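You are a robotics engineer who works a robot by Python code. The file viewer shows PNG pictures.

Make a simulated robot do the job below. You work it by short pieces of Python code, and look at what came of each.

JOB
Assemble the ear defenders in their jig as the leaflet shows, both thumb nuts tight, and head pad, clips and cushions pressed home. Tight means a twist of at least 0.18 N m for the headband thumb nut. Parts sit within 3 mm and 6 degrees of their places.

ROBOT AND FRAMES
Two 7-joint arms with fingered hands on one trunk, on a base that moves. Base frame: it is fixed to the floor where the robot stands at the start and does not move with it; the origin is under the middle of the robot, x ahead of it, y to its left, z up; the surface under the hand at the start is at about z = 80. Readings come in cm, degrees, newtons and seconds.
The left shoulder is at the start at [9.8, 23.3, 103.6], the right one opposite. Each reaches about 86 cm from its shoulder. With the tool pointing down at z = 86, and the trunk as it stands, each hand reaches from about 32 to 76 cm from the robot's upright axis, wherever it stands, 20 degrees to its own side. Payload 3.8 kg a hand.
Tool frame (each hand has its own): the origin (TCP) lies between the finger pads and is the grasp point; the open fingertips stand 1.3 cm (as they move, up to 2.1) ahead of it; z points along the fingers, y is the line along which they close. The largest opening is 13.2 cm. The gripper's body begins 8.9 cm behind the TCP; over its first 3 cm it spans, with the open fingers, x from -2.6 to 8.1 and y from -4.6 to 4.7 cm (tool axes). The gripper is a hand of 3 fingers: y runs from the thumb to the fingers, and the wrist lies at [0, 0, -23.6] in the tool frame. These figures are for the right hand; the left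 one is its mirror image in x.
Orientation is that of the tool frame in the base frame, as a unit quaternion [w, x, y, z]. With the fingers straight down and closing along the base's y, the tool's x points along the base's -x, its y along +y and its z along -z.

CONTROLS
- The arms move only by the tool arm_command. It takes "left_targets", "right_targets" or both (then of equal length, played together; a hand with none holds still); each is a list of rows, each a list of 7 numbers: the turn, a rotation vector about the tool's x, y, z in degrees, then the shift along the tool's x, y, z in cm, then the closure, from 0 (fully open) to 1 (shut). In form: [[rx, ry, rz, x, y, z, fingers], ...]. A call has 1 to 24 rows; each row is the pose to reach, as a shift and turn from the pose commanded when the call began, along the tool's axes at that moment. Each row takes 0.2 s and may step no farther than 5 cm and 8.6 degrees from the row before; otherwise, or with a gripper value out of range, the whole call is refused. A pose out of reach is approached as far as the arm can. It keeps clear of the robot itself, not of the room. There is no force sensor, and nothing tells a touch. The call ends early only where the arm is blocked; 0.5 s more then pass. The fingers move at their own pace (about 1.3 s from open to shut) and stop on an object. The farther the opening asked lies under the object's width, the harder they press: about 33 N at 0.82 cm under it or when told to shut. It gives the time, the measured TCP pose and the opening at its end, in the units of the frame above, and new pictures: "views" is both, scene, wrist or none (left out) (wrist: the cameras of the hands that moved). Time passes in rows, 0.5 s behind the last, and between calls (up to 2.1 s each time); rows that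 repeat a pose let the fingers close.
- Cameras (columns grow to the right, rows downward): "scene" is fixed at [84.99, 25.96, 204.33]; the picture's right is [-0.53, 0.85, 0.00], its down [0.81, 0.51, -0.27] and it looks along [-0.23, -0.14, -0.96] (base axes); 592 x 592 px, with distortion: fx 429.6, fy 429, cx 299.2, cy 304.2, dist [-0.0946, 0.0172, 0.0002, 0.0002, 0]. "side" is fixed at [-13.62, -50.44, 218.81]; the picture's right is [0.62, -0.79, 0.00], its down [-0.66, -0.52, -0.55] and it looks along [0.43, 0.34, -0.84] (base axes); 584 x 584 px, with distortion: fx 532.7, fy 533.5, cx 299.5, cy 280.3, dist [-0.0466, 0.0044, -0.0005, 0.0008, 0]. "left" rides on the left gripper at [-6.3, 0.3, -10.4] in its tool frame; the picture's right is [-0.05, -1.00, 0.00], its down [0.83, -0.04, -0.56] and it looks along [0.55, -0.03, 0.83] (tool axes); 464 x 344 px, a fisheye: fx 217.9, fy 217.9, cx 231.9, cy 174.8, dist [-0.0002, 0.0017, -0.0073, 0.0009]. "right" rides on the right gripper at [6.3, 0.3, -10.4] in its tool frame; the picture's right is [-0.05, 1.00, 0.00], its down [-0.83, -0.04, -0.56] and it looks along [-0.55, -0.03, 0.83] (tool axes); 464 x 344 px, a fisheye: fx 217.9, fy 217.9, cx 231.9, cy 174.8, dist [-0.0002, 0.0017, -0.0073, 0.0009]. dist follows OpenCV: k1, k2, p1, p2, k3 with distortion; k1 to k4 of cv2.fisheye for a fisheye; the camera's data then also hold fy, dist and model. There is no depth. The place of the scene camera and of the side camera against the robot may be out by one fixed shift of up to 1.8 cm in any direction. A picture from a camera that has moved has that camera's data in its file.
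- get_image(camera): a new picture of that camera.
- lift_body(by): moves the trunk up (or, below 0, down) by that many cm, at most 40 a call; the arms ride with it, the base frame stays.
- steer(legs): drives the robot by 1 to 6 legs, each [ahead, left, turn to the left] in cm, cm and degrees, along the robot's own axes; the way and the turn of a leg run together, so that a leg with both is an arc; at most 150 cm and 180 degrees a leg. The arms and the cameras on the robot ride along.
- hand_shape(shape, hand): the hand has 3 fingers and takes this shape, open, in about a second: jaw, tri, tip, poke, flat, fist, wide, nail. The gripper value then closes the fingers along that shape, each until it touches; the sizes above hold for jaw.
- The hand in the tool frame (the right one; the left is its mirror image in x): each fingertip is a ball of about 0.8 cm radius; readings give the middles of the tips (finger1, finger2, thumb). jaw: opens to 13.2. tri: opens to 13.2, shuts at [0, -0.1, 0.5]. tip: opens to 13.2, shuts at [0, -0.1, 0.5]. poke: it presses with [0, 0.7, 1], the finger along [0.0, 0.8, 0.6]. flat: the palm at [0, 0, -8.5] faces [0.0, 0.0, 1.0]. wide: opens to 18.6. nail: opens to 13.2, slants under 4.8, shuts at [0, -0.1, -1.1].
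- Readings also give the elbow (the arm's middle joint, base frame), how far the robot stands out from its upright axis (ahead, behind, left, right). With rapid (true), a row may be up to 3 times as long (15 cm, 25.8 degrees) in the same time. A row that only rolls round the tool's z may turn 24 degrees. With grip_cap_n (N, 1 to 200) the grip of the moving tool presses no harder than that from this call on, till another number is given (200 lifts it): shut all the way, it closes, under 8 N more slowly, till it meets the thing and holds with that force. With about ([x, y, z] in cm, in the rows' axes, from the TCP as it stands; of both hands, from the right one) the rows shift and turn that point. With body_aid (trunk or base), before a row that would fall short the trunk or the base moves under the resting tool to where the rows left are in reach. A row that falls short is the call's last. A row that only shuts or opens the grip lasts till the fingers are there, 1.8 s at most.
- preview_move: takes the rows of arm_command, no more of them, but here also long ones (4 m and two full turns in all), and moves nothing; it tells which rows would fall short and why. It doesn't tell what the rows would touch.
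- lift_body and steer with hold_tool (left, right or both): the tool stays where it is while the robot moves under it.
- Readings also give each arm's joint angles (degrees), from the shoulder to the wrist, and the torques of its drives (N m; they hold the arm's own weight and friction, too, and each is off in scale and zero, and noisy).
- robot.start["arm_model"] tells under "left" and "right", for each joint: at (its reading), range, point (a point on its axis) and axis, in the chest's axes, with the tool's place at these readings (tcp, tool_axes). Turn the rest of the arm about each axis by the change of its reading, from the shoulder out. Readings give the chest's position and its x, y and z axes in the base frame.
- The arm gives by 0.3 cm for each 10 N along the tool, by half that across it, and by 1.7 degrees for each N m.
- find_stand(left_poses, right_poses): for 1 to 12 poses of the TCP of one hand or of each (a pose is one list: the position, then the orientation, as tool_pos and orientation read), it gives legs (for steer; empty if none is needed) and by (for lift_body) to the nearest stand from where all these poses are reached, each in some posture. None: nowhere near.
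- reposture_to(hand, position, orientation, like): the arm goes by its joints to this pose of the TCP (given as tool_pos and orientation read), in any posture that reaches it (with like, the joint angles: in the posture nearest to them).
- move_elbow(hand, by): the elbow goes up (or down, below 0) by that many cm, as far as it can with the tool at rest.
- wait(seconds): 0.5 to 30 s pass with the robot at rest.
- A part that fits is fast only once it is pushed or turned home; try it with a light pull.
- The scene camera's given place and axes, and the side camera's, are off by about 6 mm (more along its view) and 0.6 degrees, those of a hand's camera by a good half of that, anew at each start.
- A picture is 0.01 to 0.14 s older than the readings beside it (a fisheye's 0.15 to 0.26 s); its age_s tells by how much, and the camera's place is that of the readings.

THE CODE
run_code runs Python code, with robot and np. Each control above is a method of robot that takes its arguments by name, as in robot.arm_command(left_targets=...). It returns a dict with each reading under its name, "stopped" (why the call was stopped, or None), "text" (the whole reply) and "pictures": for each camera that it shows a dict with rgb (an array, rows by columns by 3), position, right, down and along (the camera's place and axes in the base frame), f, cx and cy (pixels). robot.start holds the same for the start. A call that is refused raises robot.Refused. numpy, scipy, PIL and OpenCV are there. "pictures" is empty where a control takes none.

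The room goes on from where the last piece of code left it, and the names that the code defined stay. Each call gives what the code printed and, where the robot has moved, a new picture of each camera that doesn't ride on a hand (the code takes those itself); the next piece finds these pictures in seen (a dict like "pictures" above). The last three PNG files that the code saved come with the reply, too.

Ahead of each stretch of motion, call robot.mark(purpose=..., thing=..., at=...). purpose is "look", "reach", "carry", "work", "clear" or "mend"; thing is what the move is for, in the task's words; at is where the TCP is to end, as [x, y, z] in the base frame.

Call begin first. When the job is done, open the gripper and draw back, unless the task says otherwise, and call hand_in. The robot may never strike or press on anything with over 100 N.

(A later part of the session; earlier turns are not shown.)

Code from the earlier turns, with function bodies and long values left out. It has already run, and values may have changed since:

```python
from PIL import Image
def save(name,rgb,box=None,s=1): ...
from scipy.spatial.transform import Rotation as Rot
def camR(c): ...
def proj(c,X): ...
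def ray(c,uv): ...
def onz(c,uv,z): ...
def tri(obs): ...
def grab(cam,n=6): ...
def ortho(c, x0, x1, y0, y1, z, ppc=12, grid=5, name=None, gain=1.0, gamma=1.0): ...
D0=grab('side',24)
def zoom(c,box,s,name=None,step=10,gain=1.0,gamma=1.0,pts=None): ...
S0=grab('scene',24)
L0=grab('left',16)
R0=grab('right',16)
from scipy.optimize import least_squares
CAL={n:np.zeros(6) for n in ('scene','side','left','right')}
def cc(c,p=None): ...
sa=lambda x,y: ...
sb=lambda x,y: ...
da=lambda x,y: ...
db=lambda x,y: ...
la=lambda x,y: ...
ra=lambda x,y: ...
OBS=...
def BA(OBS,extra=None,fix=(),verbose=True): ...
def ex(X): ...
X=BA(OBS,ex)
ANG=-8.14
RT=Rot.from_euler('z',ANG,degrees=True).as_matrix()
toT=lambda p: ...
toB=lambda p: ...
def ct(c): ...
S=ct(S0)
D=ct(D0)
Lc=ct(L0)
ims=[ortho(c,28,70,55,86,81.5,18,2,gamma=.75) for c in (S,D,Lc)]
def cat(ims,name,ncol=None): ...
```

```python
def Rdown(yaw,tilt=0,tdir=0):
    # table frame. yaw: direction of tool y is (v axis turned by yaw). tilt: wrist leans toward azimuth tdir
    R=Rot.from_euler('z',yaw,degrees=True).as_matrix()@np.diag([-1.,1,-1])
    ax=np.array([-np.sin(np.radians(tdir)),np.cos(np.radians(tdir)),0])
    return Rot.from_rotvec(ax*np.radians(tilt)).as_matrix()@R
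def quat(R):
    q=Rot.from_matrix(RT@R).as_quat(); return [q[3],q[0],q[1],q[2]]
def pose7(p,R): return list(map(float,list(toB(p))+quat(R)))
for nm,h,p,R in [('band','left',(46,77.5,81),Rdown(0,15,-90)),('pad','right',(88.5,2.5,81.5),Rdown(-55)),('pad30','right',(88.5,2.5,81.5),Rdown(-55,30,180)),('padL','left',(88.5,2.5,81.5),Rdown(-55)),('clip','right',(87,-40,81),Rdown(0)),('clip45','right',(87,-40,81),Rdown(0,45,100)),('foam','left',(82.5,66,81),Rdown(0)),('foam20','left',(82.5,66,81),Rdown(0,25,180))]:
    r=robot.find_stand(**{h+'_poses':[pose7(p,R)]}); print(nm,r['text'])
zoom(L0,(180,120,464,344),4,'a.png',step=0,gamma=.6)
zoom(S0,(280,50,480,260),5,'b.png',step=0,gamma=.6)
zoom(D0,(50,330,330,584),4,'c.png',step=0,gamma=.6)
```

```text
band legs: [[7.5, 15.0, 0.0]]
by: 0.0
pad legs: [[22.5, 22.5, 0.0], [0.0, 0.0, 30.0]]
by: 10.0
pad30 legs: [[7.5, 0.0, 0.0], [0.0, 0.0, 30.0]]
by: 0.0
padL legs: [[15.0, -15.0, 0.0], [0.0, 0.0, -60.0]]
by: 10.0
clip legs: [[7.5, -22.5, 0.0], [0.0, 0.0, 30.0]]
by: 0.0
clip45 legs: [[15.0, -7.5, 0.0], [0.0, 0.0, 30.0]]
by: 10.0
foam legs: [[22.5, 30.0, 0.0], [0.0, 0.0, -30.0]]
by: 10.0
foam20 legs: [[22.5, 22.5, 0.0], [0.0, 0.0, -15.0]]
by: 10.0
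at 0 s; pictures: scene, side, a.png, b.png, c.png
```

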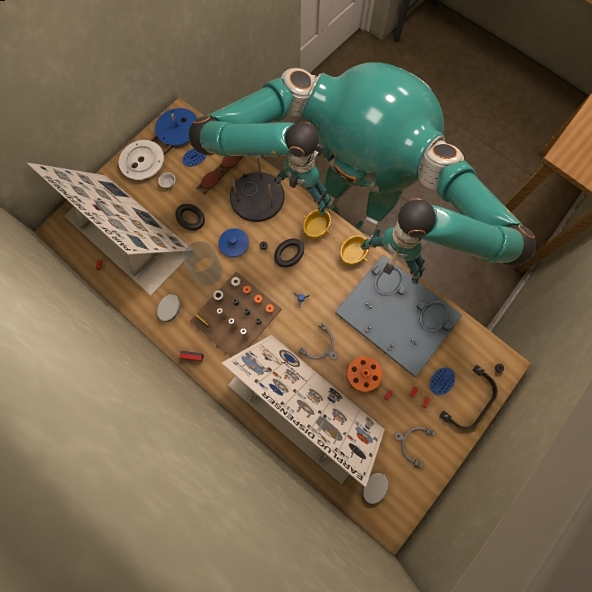

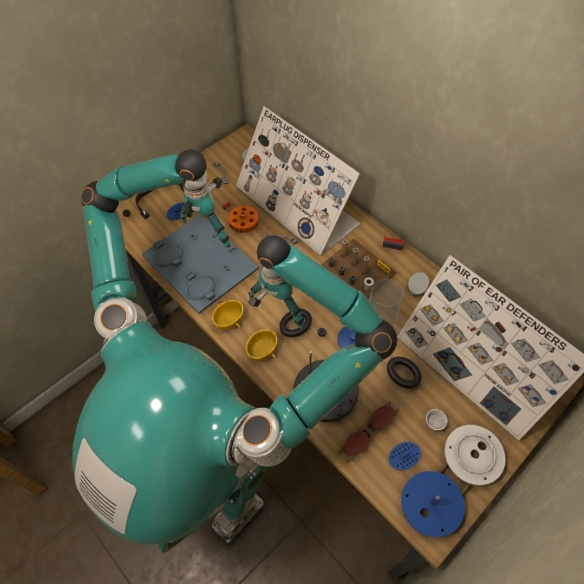

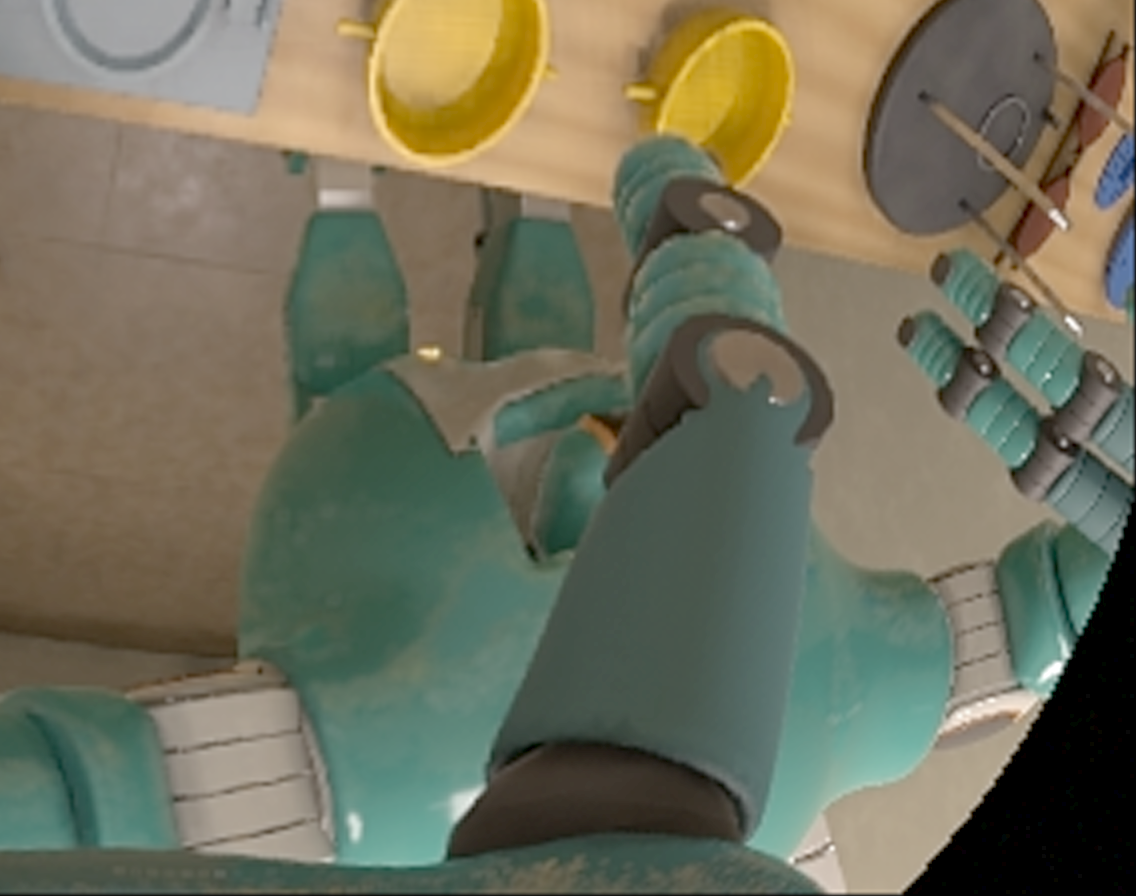

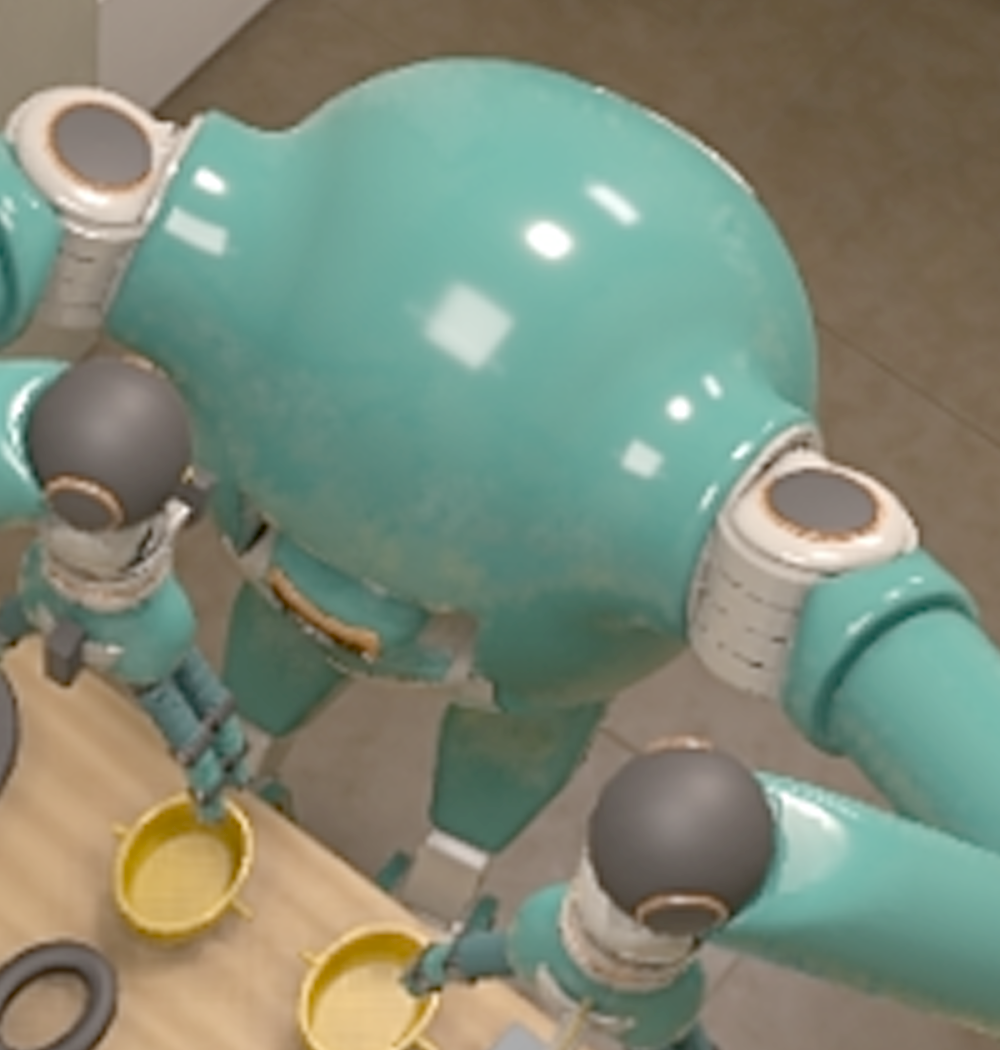

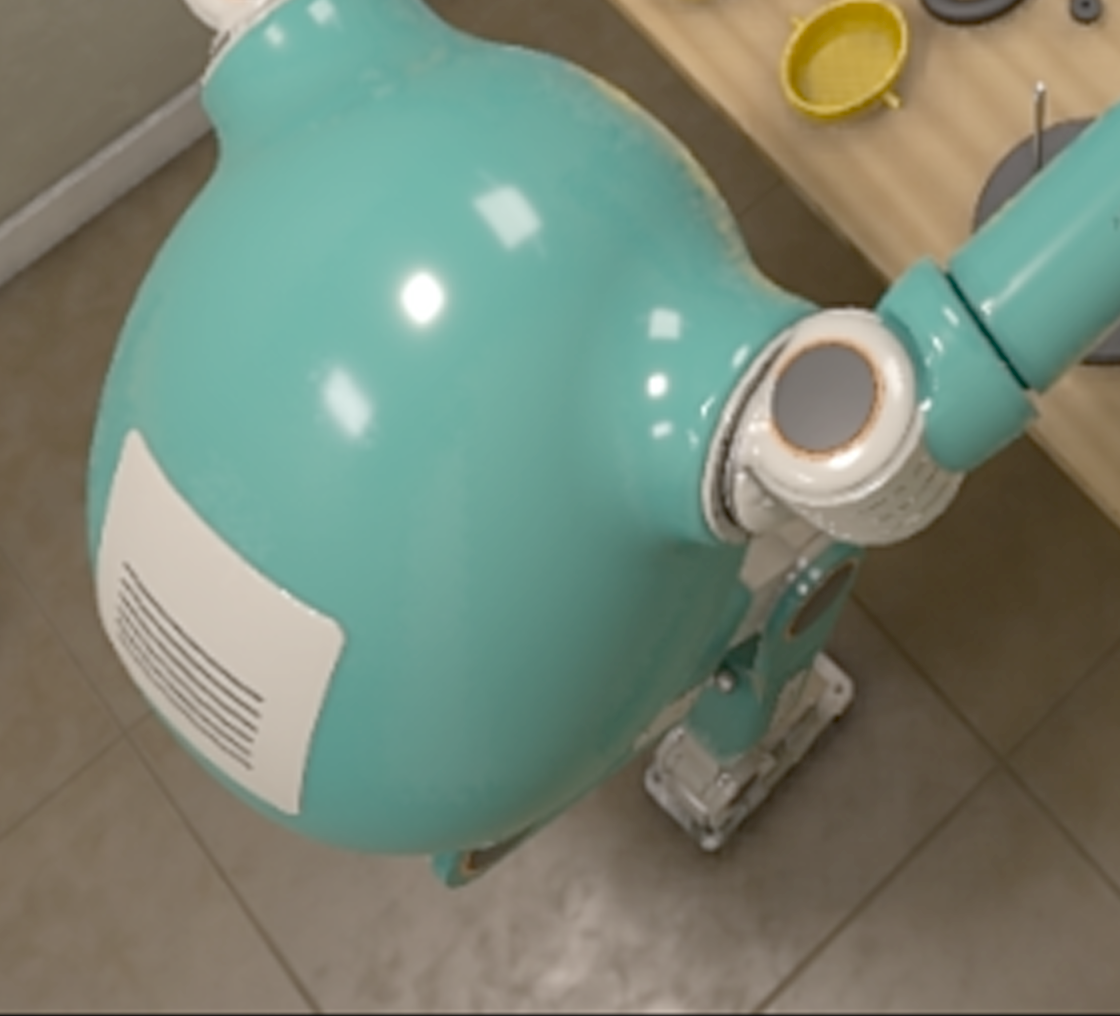

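```python
from scipy.spatial.transform import Slerp
ST=dict(robot.start)
AM=robot.start['arm_model']
def upd(r):
    global ST
    for k,v in r.items():
        if k not in('pictures',): ST[k]=v
    return r
def meas(h):
    q=ST[h+'_orientation']; return toT(ST[h+'_tool_pos']), RT.T@Rot.from_quat([q[1],q[2],q[3],q[0]]).as_matrix()
CMD={h:meas(h) for h in('left','right')}; GR={'left':0.,'right':0.}
def chest():
    return toT(ST['chest position']), RT.T@np.array(ST['chest axes']).T
def fk(h,q,ch=None):
    m=AM[h]; p0,C=ch or chest(); Rr=np.eye(3); t=np.zeros(3); pts=[];axs=[]
    for i in range(7):
        a=np.array(m['axis'][i]);a=a/np.linalg.norm(a);p=np.array(m['point'][i])
        pts.append(Rr@p+t); axs.append(Rr@a)
        Ri=Rot.from_rotvec(a*np.radians(q[i]-m['at'][i])).as_matrix()
        t=Rr@(p-Ri@p)+t; Rr=Rr@Ri
    tcp=Rr@np.array(m['tcp'])+t; Rt=Rr@np.array(m['tool_axes']).T
    return p0+C@tcp, C@Rt, np.array(pts)@C.T+p0, np.array(axs)@C.T
def ik(h,p,R,q0=None,ch=None,w=.02):
    q0=np.array(ST[h+'_joint angles'] if q0 is None else q0,float); rg=np.array(AM[h]['range'])
    q0=np.clip(q0,rg[:,0]+.01,rg[:,1]-.01)
    def f(q):
        a,B,_,_=fk(h,q,ch); return np.r_[a-p,np.degrees(Rot.from_matrix(B@R.T).as_rotvec())*.5,(q-q0)*w*.1]
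    s=least_squares(f,q0,bounds=(rg[:,0],rg[:,1])); return s.x,np.linalg.norm(s.fun[:6]),fk(h,s.x,ch)[2]
for h in CMD:
    a,B,pts,_=fk(h,ST[h+'_joint angles']); print(a.round(2),CMD[h][0].round(2),pts[3].round(1),toT(ST[h+'_elbow']).round(1))
def rowof(h,p,R,g,base=None):
    p0,R0_=base or CMD[h]
    return list(np.degrees(Rot.from_matrix(R0_.T@R).as_rotvec()))+list(R0_.T@(np.asarray(p)-p0))+[float(g)]
r=robot.preview_move(left_targets=[rowof('left',(46,60,90),Rdown(0),0.5)]); print(r)
# body
Lz=lambda x,y:(180+x/4,120+y/4); Sz=lambda x,y:(280+x/5,50+y/5)
for a,b in [((383,368),(497,708)),((582,422),(375,652)),((470,450),(476,640))]:
    print(tri([(cc(L0),np.array(Lz(*a))),(cc(S0),np.array(Sz(*b)))]))
print('baseboard',[onz(S,sa(*p)[1],0).round(1) for p in [(918,480),(1100,232)]],[onz(D,(p[0]/4+50,330+p[1]/4),0).round(1) for p in [(0,285),(210,132)]])
zoom(S0,(470,230,592,345),8,'a.png',gamma=.6); zoom(D0,(0,330,130,450),8,'b.png',gamma=.6);
```

```text
[ 38.43  30.61 106.28] [ 38.39  30.78 106.2 ] [ 21.   50.5 115.8] [ 21.5  50.5 115.7]
[ 37.23   0.72 102.62] [ 37.17   0.82 102.53] [ 44.  -24.9 112.4] [ 44.3 -24.9 112.3]
{'stopped': None, 'text': 'every row is in reach\nleft fingertips at the last pose, as now bent (base frame): [[56.3, 60.0, 89.5], [53.9, 60.3, 89.5], [53.0, 45.4, 89.6]]', 'every row is in reach': '', 'left fingertips at the last pose, as now bent (base frame)': [[56.3, 60.0, 89.5], [53.9, 60.3, 89.5], [53.0, 45.4, 89.6]], 'pictures': {}}
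(array([ 4.99797233,  9.55950612, 69.97895375]), [array([ 1.6, -0.8]), array([ 1.5, -0.1])])
(array([15.22128862,  2.61028691, 85.50419423]), [array([ 0.1, -0.1]), array([ 0.1, -0. ])])
(array([ 8.74142228,  6.9450418 , 81.77296734]), [array([-0.2,  0.2]), array([-0.2,  0. ])])
baseboard [array([-11.5,  81.7,   0. ]), array([-42.8,  82. ,   0. ])] [array([-28.2,  81.3,   0. ]), array([-1.5, 81. , -0. ])]
at 0 s; pictures: scene, side, a.png, b.png
```

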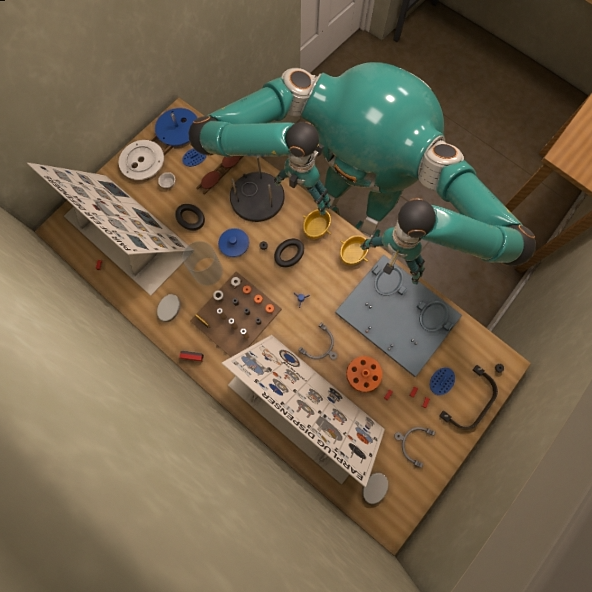

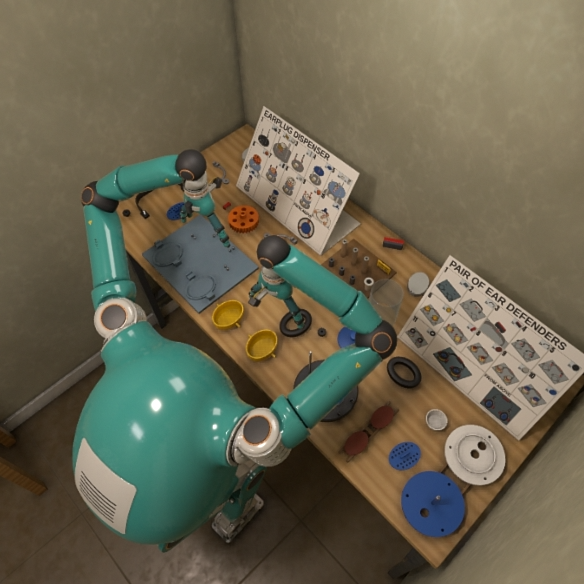

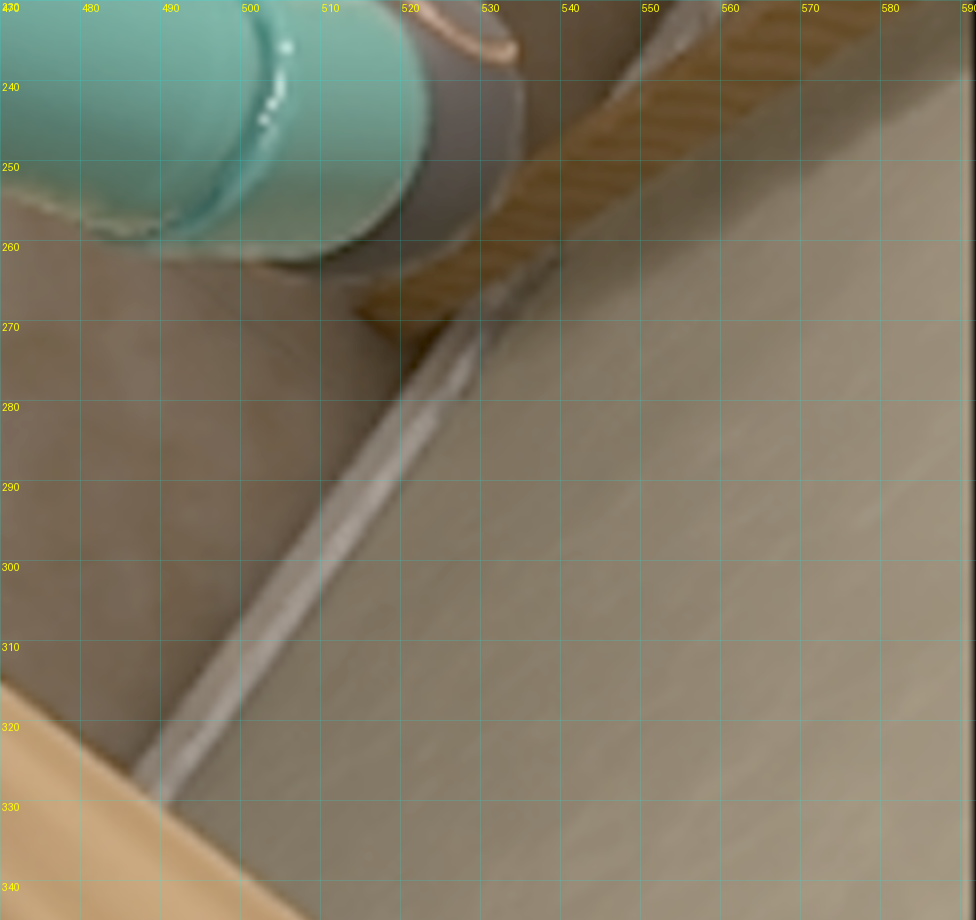

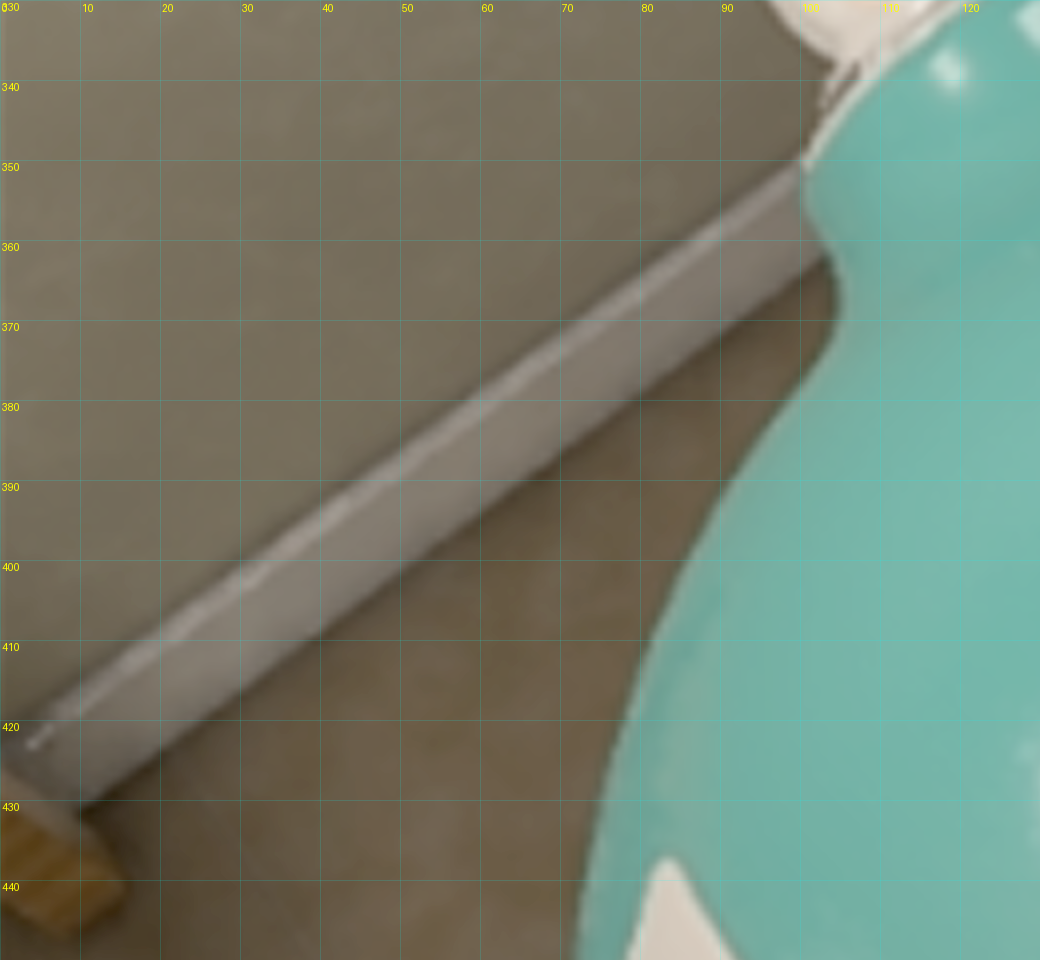

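```python
def show(h=None):
    for k in ([h] if h else ('left','right')):
        p,R=meas(k); e=Rot.from_matrix(CMD[k][1].T@R).as_rotvec()
        print(k,'p',p.round(2),'dev',(p-CMD[k][0]).round(2),np.degrees(e).round(1),'w',ST[k+'_gripper_width'],'elb',toT(ST[k+'_elbow']).round(0),'q',ST[k+'_joint angles'])
    if not h: print('base',toT(ST['robot x, y, heading'][:2]+[0]).round(1)[:2],ST['robot x, y, heading'][2],'chest',chest()[0].round(1),ST['chest axes'][0],ST['trunk travel left (down, up)'],'t',ST['t'])
    if ST.get('stopped'): print('STOPPED',ST['stopped'])
def resync():
    for h in CMD: CMD[h]=meas(h)
def mark(purpose,thing,p): robot.mark(purpose=purpose,thing=thing,at=[round(float(x),1) for x in toB(p)])
mark('reach','headband',(46,77.4,82))
r=upd(robot.lift_body(by=10,hold_tool='both')); show()
d=toB((3,18,0))
r=upd(robot.steer(legs=[[float(d[0]),float(d[1]),0]])); resync(); show()
def look(h,n=5):
    c=grab(h,n); c['name']=h; c['tool']=meas(h) if h in CMD else None; c['tips']=ST.get(h+'_fingertips'); return c
L1=look('left');R1=look('right')
JK=['jFR','jFL','jNL','jNR','pRo','pRi','pLi','pLo','pCRn','pCRf','pCLn','pCLf']
zoom(L1,(0,0,464,344),2.6,'a.png',step=0,pts=proj(cc(L1),[X[k] for k in JK]))
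zoom(R1,(0,0,464,344),2.6,'b.png',step=0,pts=proj(cc(R1),[X[k] for k in JK]));
```

```text
left p [ 38.53  30.68 106.17] dev [ 0.15 -0.1  -0.03] [-0.   0.1 -0. ] w 13.18 elb [ 17.  52. 125.] q [117.1, 84.1, -72.1, 113.8, -67.1, 98.0, -31.9]
right p [ 37.21   0.88 102.48] dev [ 0.04  0.06 -0.05] [0.  0.1 0. ] w 13.2 elb [ 42. -28. 118.] q [108.4, 46.2, -55.4, 116.6, 104.2, -104.5, 6.9]
base [-0.3  0.2] -0.2 chest [  2.3   0.4 112.9] [0.9396, 0.0, -0.3424] [-42.5, 5.7] t 2.2
left p [ 41.41  48.51 106.3 ] dev [0. 0. 0.] [0. 0. 0.] w 13.18 elb [ 21.  69. 124.] q [117.2, 84.2, -72.1, 113.8, -67.0, 98.0, -31.9]
right p [ 40.11  18.53 102.63] dev [0. 0. 0.] [0. 0. 0.] w 13.2 elb [ 45. -10. 118.] q [108.5, 46.2, -55.3, 116.6, 104.2, -104.6, 6.9]
base [ 3.2 18. ] 0.0 chest [  5.2  18.  112.9] [0.9398, -0.0014, -0.3418] [-42.5, 5.6] t 4.5
at 5 s; pictures: scene, side, a.png, b.png
```

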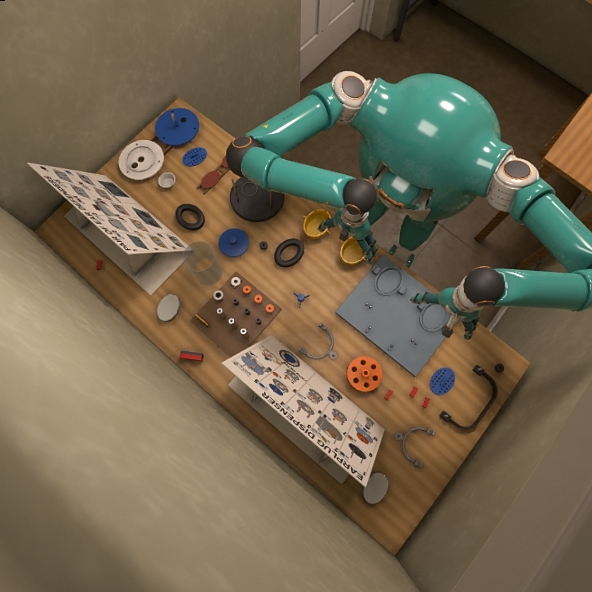

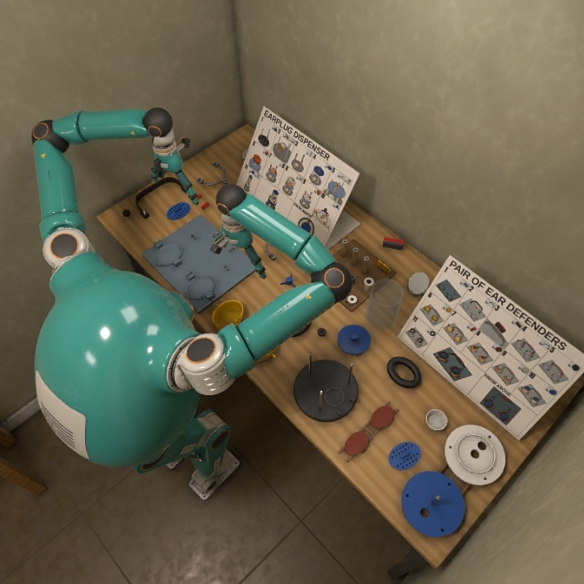

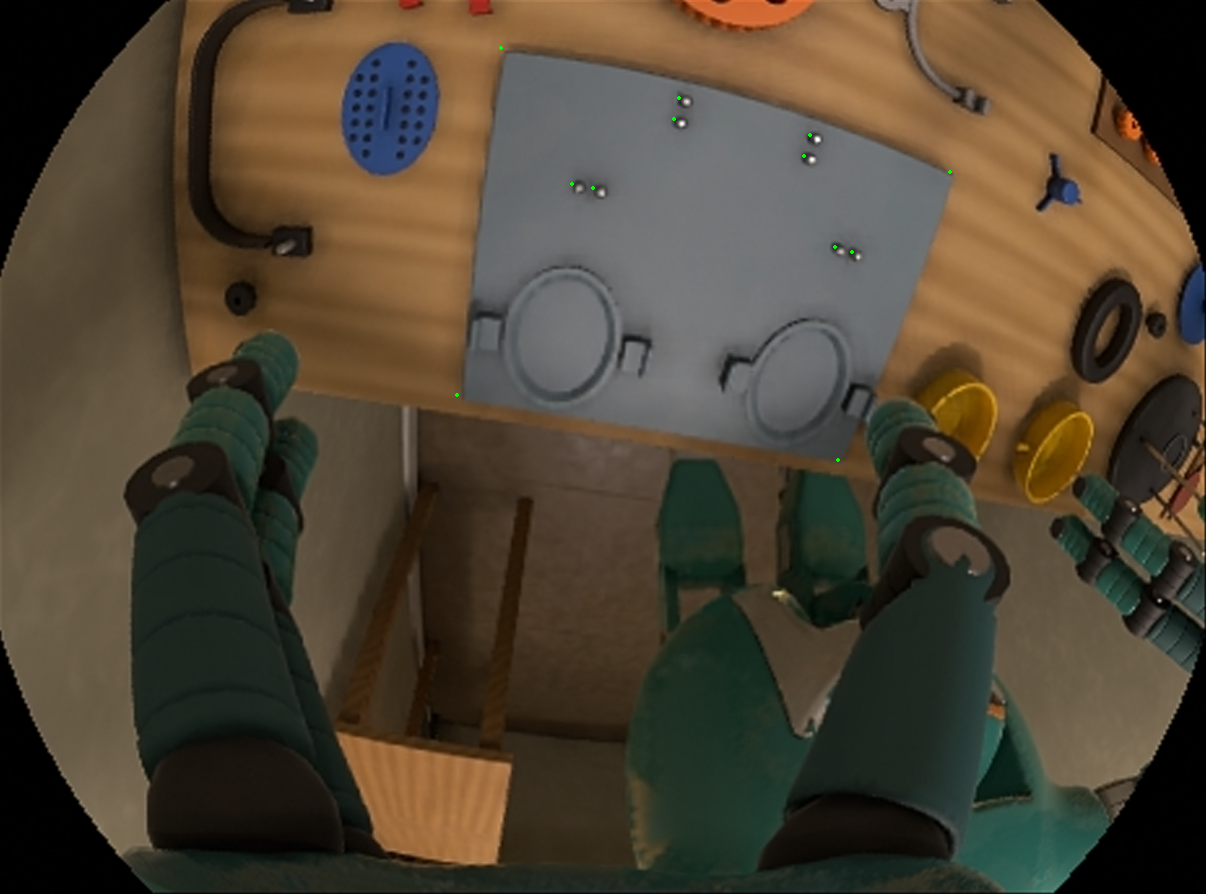

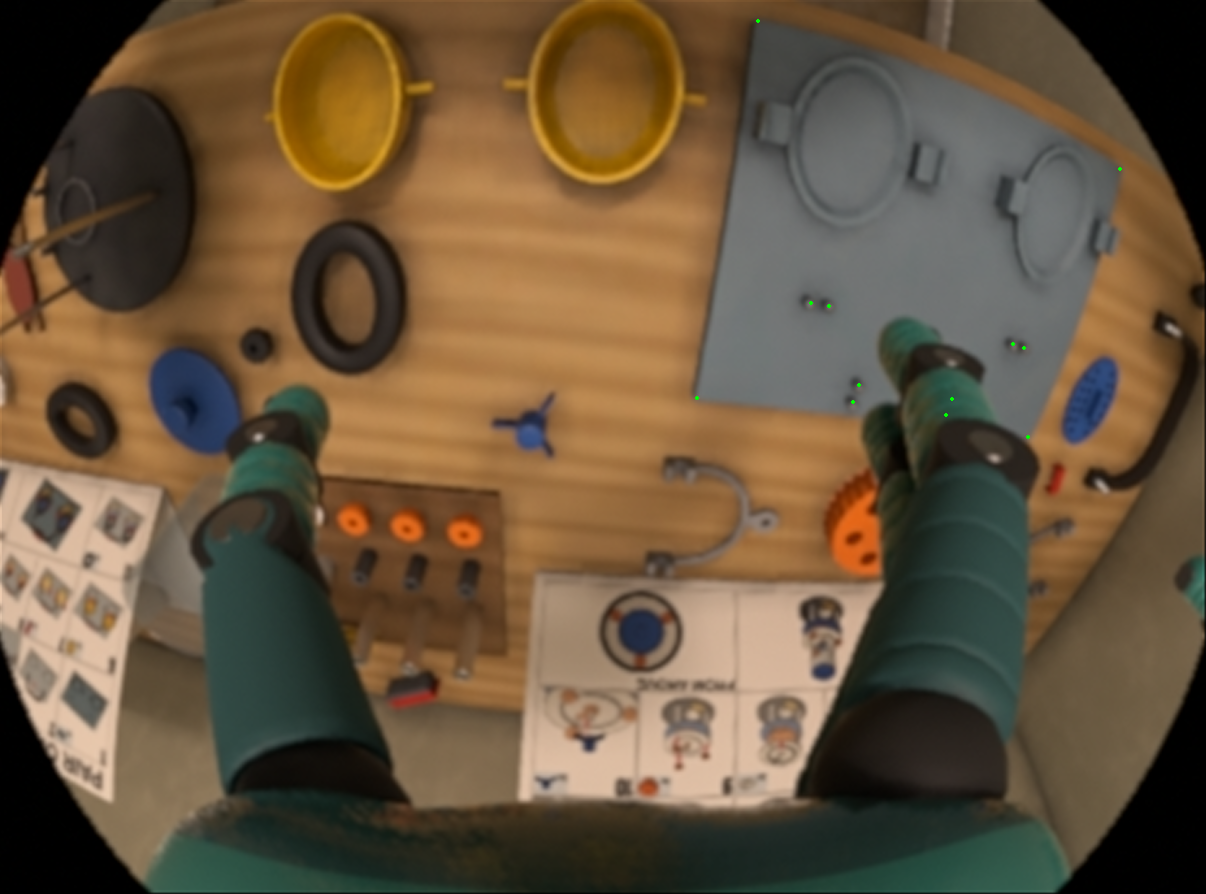

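```python
zoom(L1,(60,0,260,165),7,'a.png',gamma=.75)
zoom(L1,(260,0,464,200),6,'b.png',gamma=.75)
zoom(R1,(180,0,464,240),5,'c.png',gamma=.75);
```

```text
at 5 s; pictures: a.png, b.png, c.png
```

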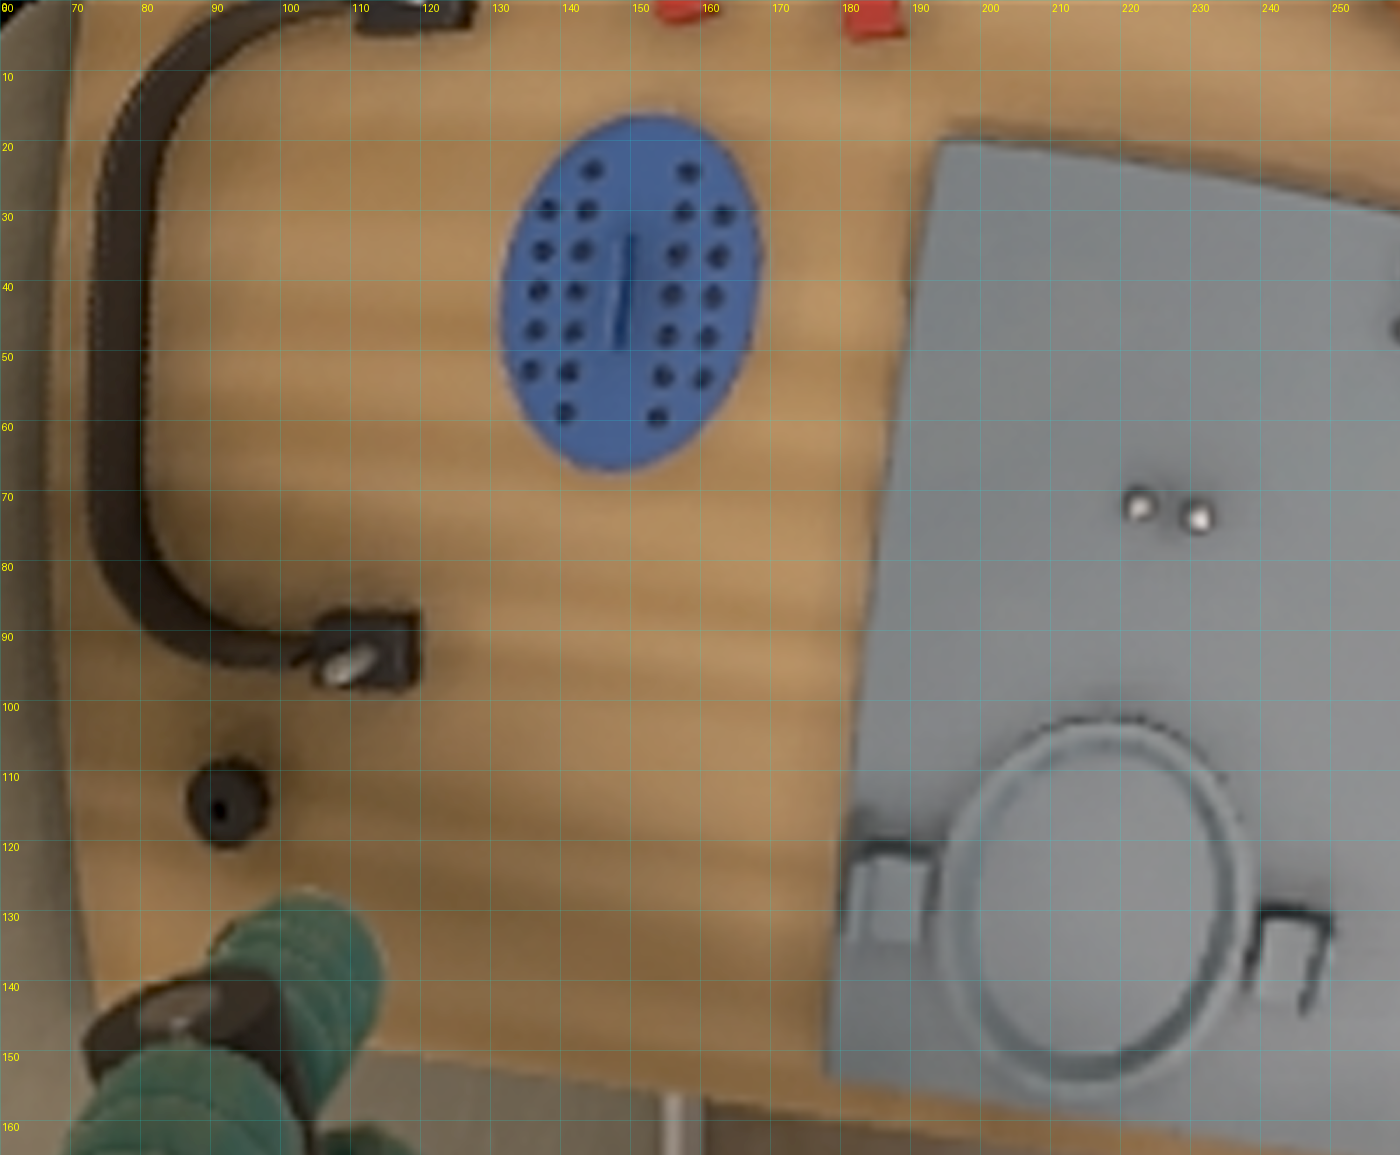

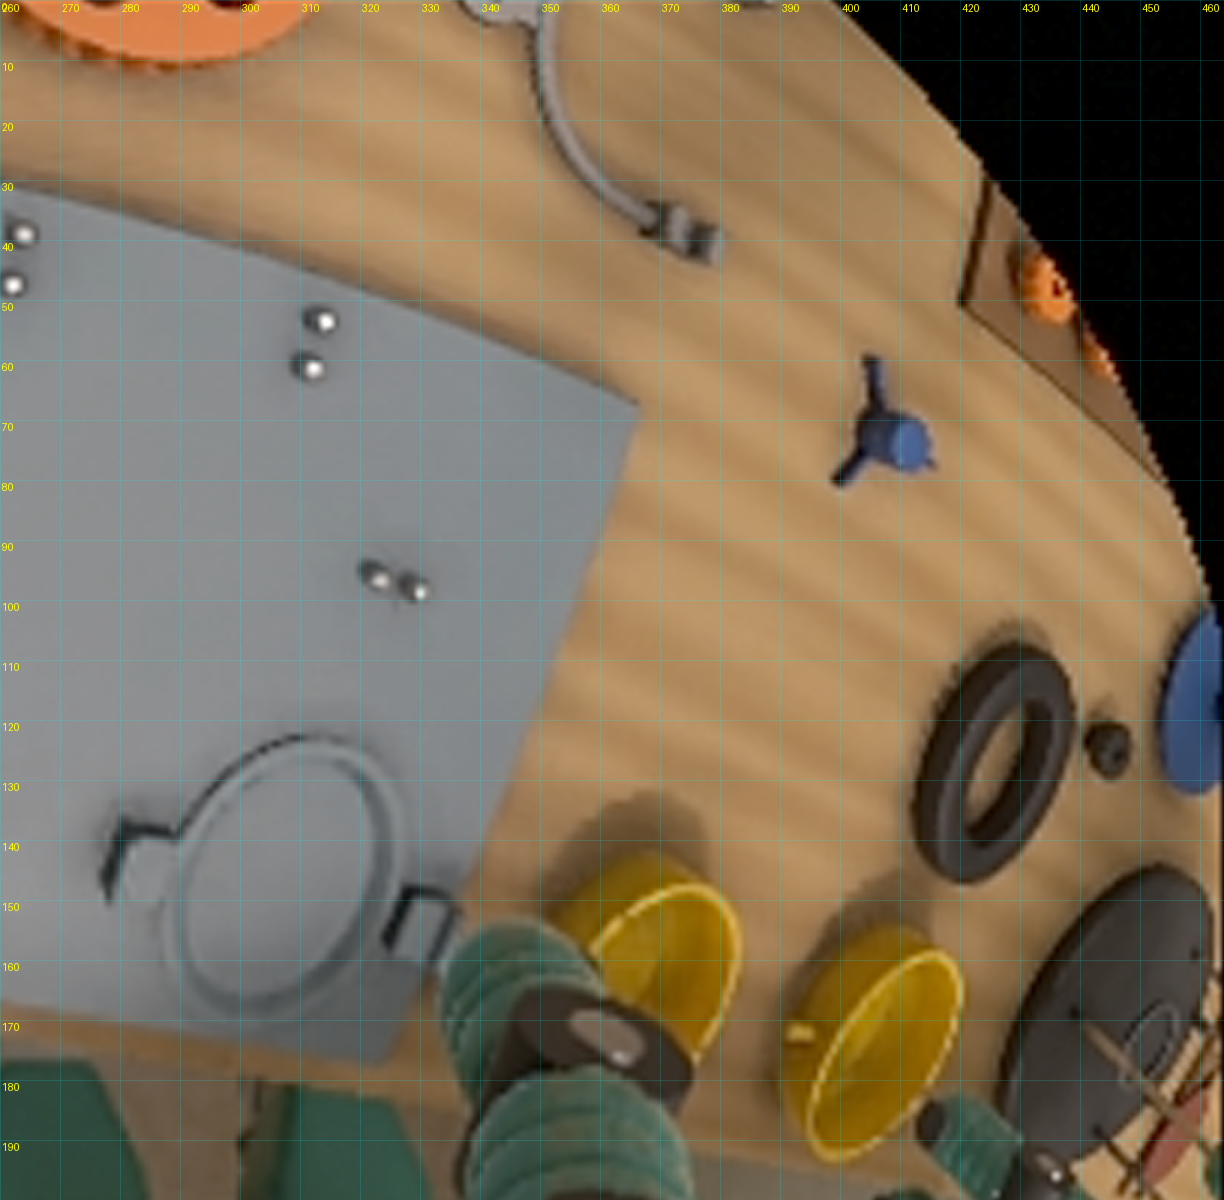

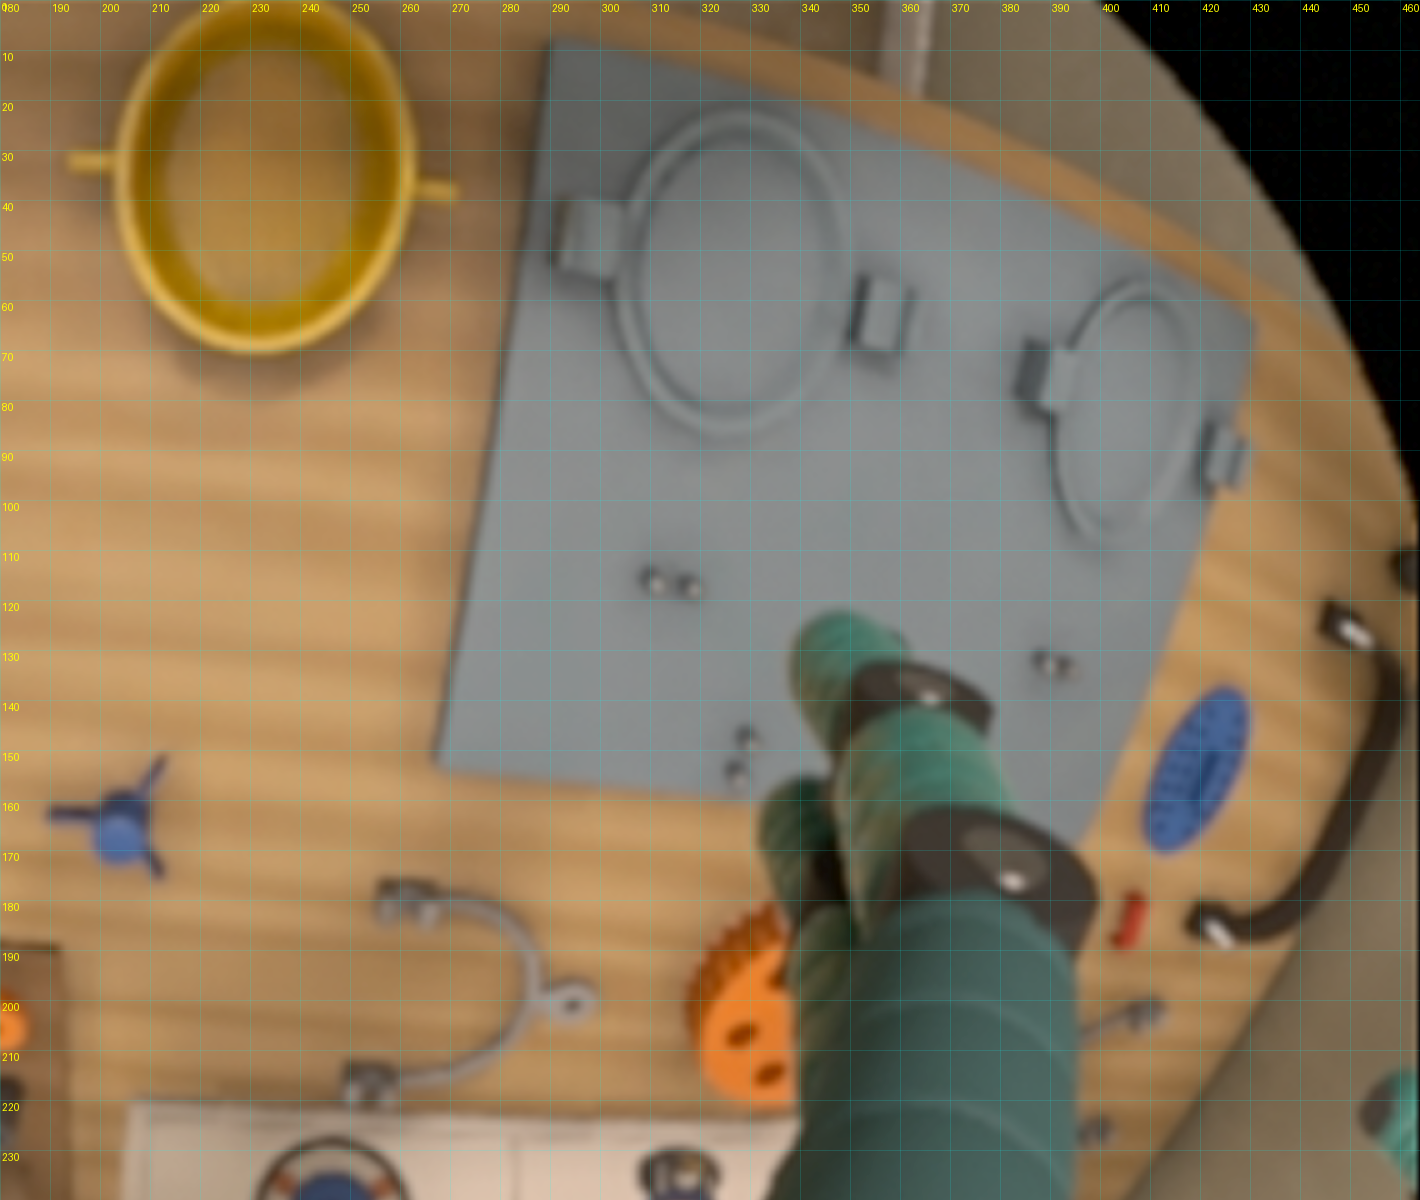

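```python
def Z(c,box,s): return lambda x,y:(c,(box[0]+x/s,box[1]+y/s))
a=Z(L1,(60,0),7);b=Z(L1,(260,0),6);c_=Z(R1,(180,0),5)
add={'jFL':[a(941,140)],'jNL':[a(824,1074)],'pLo':[a(1139,507)],'pLi':[a(1199,519)],'nut2':[a(219,808)],
'jFR':[b(640,403),c_(438,767)],'jNR':[b(386,1063),c_(551,38)],'pCLf':[b(24,234)],'pCLn':[b(13,285)],'pCRf':[b(325,321)],'pCRn':[b(313,368)],'pRi':[b(380,580),c_(693,589)],'pRo':[b(420,592),c_(656,584)],'nut1':[b(1114,749)],
'knob':[b(910,447),c_(119,840),ra(581,759)],
'g1':[a(593,170),la(298,85)],'g2':[a(657,417),la(333,240)],'g3':[a(565,413),la(285,246)],'g4':[a(688,172),la(348,75)],
'studN':[a(336,673),la(160,436),c_(1369,641),ra(1252,799),sa(868,712)][:3],
'yR':[c_(573,1004),sa(71,634)]}
add['jNL'].append(c_(1257,321))
for k,v in add.items(): OBS.setdefault(k,[]).extend(v)
def BA(OBS,extra=None,verbose=True,vs=(.06,.1)):
    names=list(CAL); keys=list(OBS)
    X0=np.array([tri([(cc(c),np.array(uv)) for c,uv in OBS[k]])[0] for k in keys])
    sig={'scene':[1.2,1.2,1.5,.6,.6,.6],'side':[1.2,1.2,1.5,.6,.6,.6],'left':[.3]*3+[.35]*3,'right':[.3]*3+[.35]*3}
    views={}
    for i,k in enumerate(keys):
        for c,uv in OBS[k]: views.setdefault(id(c),[c,[],[]]); views[id(c)][1].append(i); views[id(c)][2].append(uv)
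    V=list(views.values()); n0=24+6*len(V); sv=np.array([vs[0]]*3+[vs[1]]*3)
    def f(x):
        cal={n:x[6*i:6*i+6] for i,n in enumerate(names)}; X=x[n0:].reshape(-1,3); r=[]
        for j,(c,ii,uv) in enumerate(V):
            e=x[24+6*j:30+6*j]; hand=c['name'] in CMD
            r.append(((proj(cc(c,cal[c['name']]+(e if hand else 0)),X[ii])-np.array(uv))/c.get('sig',.35)).ravel()); r.append(e/sv)
        for n in names: r.append(cal[n]/sig[n])
        if extra: r.append(np.array(extra(dict(zip(keys,X)))))
        return np.concatenate(r)
    s=least_squares(f,np.r_[np.concatenate([CAL[n] for n in names]),np.zeros(6*len(V)),X0.ravel()],loss='soft_l1',f_scale=2)
    for i,n in enumerate(names): CAL[n]=s.x[6*i:6*i+6]
    X=dict(zip(keys,s.x[n0:].reshape(-1,3)))
    cov=np.sqrt(np.diag(np.linalg.inv(s.jac.T@s.jac)))
    for i,n in enumerate(names): print(n,CAL[n].round(2),cov[6*i:6*i+6].round(2))
    for j,(c,ii,uv) in enumerate(V):
        if c['name'] in CMD: c['e']=s.x[24+6*j:30+6*j]; print('  view',c['name'],len(ii),c['e'].round(2))
    if verbose:
        for k in keys:
            if verbose is True or k[0] in verbose: print(k,toT(X[k]).round(2),[tuple(np.round(proj(cc(c,CAL[c['name']]+c.get('e',0)),X[k])-uv,1).tolist()) for c,uv in OBS[k]])
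    return X
X=BA(OBS,ex)
for c in(L1,R1):
    p,R=c['tool']; print(R.T@(toT(c['position'])-p), (camR(c)@RT@R).round(4))
```

```text
scene [-0.67  0.24  0.27 -0.61  0.21  0.08] [0.46 0.56 0.51 0.23 0.19 0.18]
side [ 1.06  0.28  1.61  0.33 -0.17 -0.04] [0.64 0.61 0.68 0.21 0.22 0.19]
left [ 0.37  0.04  0.42 -0.18 -0.03  0.23] [0.29 0.23 0.26 0.23 0.16 0.18]
right [ 0.53  0.27 -0.19 -0.63  0.07 -0.22] [0.3  0.26 0.23 0.24 0.17 0.18]
  view left 19 [ 0.08  0.04  0.   -0.05  0.02 -0.05]
  view left 20 [-0.06 -0.04  0.01  0.03 -0.02  0.07]
  view right 8 [-0.01 -0.02  0.02  0.02 -0.08 -0.01]
  view right 12 [ 0.03  0.03 -0.03 -0.06  0.08 -0.01]
jFR [50.84 25.99 81.44] [(0.1, 0.1), (0.2, -0.3), (-0.1, 0.1), (-0.1, 0.2), (-0.2, 0.2)]
jFL [50.75 55.43 81.44] [(0.0, 0.4), (-0.2, -0.3), (0.1, 0.2), (0.4, -0.4), (0.3, -0.2)]
jNL [27.25 55.48 81.44] [(-0.2, 0.0), (-0.2, -0.1), (-0.0, 0.2), (0.1, -0.1), (-0.0, 0.1)]
jNR [27.33 25.9  81.44] [(-0.1, -0.1), (-0.1, 0.3), (0.2, -0.4), (0.1, 0.2), (-0.4, 0.3), (-0.0, -0.0)]
nut2 [32.98 73.19 81.91] [(-0.0, 0.3), (-0.5, 0.1), (0.2, 0.5), (0.1, 0.1)]
nut1 [48.92 -3.88 81.89] [(0.1, 0.5), (-0.1, 0.3), (0.0, -0.1), (0.5, 0.0)]
pRo [43.15 31.64 82.33] [(0.2, -0.1), (0.1, 0.1), (0.4, 0.1), (-0.1, -0.1), (0.1, 0.0)]
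pRi [43.13 32.93 82.28] [(-0.1, -0.1), (0.2, 0.2), (-0.3, -0.4), (-0.1, -0.2), (0.0, 0.0)]
pLi [43.09 48.44 82.36] [(-0.1, -0.1), (0.1, 0.1), (-0.2, -0.2)]
pLo [43.12 49.75 82.31] [(0.1, -0.2), (0.2, -0.0), (-0.2, -0.2), (-0.1, -0.1)]
pCRn [48.17 36.63 82.34] [(-0.3, -0.3), (-0.0, -0.1), (-0.2, 0.1)]
pCRf [49.51 36.62 82.3 ] [(-0.1, -0.1), (0.1, -0.0), (-0.0, -0.3), (-0.1, 0.1)]
pCLn [48.15 44.73 82.3 ] [(-0.1, -0.3), (-0.0, -0.1), (-0.1, -0.0)]
pCLf [49.51 44.74 82.32] [(-0.1, 0.0), (-0.0, -0.0), (-0.0, 0.1)]
st1 [73.11 10.89 88.54] [(0.1, 0.0), (-0.1, 0.2), (-0.1, 0.5)]
st2 [73.16  6.45 88.45] [(0.2, 0.2), (-0.0, 0.3), (-0.1, 0.2)]
st3 [73.2   2.06 88.56] [(0.0, 0.2), (-0.1, -0.1), (-0.2, -0.2)]
bush [69.74 -2.69 84.93] [(0.0, -0.1), (0.1, -0.1), (0.1, -0.1)]
or1 [62.76 10.92 83.04] [(0.0, 0.0), (-0.0, 0.0)]
or3 [62.8   1.94 83.01] [(0.1, 0.0), (-0.0, 0.0)]
wh1 [ 49.01 -60.75  82.4 ] [(0.1, 0.0), (0.0, -0.0)]
wh2 [ 48.94 -49.92  82.51] [(-0.1, 0.0), (-0.1, 0.0)]
wh3 [ 58.31 -55.36  82.4 ] [(-0.0, -0.0), (-0.0, -0.0)]
lf1TL [ 78.68 -19.59 106.49] [(-0.4, 0.0), (-0.4, 0.1)]
lf1BR [ 63.77 -61.33  81.02] [(-0.0, 0.0), (-0.0, 0.0)]
lf1BL [ 63.82 -19.66  80.93] [(0.0, -0.0), (0.0, -0.0)]
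lf2TL [ 82.79  57.83 106.75] [(0.1, -0.0), (0.2, 0.0)]
lf2TR [ 83.04  16.22 106.69] [(0.0, -0.0), (0.0, -0.0)]
lf2BR [68.1  16.   81.13] [(-0.4, -0.1), (0.1, 0.2), (0.5, -0.0)]
lf2BL [67.96 57.81 81.11] [(0.2, -0.1), (0.1, -0.2), (-0.2, -0.1)]
tNL [25.16 80.34 80.19] [(0.1, 0.0), (0.1, -0.1)]
tNR [ 25.31 -65.09  80.18] [(0.6, -0.1), (0.3, -0.1)]
oh [59.77 43.74 84.78] [(0.0, -0.0), (0.0, 0.0)]
knob [54.03 15.54 82.37] [(0.1, -0.1), (0.1, -0.3), (-0.0, 0.2)]
g1 [49.59 63.6  80.79] [(-0.0, 0.0), (0.0, -0.1)]
g2 [43.66 61.29 80.69] [(-0.0, 0.0), (0.0, -0.0)]
g3 [43.65 63.62 80.76] [(0.0, -0.1), (-0.0, 0.1)]
g4 [49.61 61.31 80.65] [(-0.0, 0.0), (0.0, -0.1)]
studN [37.4  68.41 83.23] [(0.2, -0.1), (-0.6, 0.1), (-0.3, -0.1)]
yR [61.2  33.73 80.95] [(0.1, -0.0), (-0.1, -0.0)]
[ -6.2496875    0.16249969 -10.37      ] [[-5.330e-02 -9.986e-01  4.000e-04]
 [ 8.308e-01 -4.460e-02 -5.548e-01]
 [ 5.540e-01 -2.930e-02  8.320e-01]]
[  6.15995678   0.35841167 -10.38163155] [[-5.290e-02  9.986e-01  8.000e-04]
 [-8.317e-01 -4.360e-02 -5.535e-01]
 [-5.527e-01 -2.990e-02  8.328e-01]]
at 5 s; pictures: none, as the robot has not moved
```

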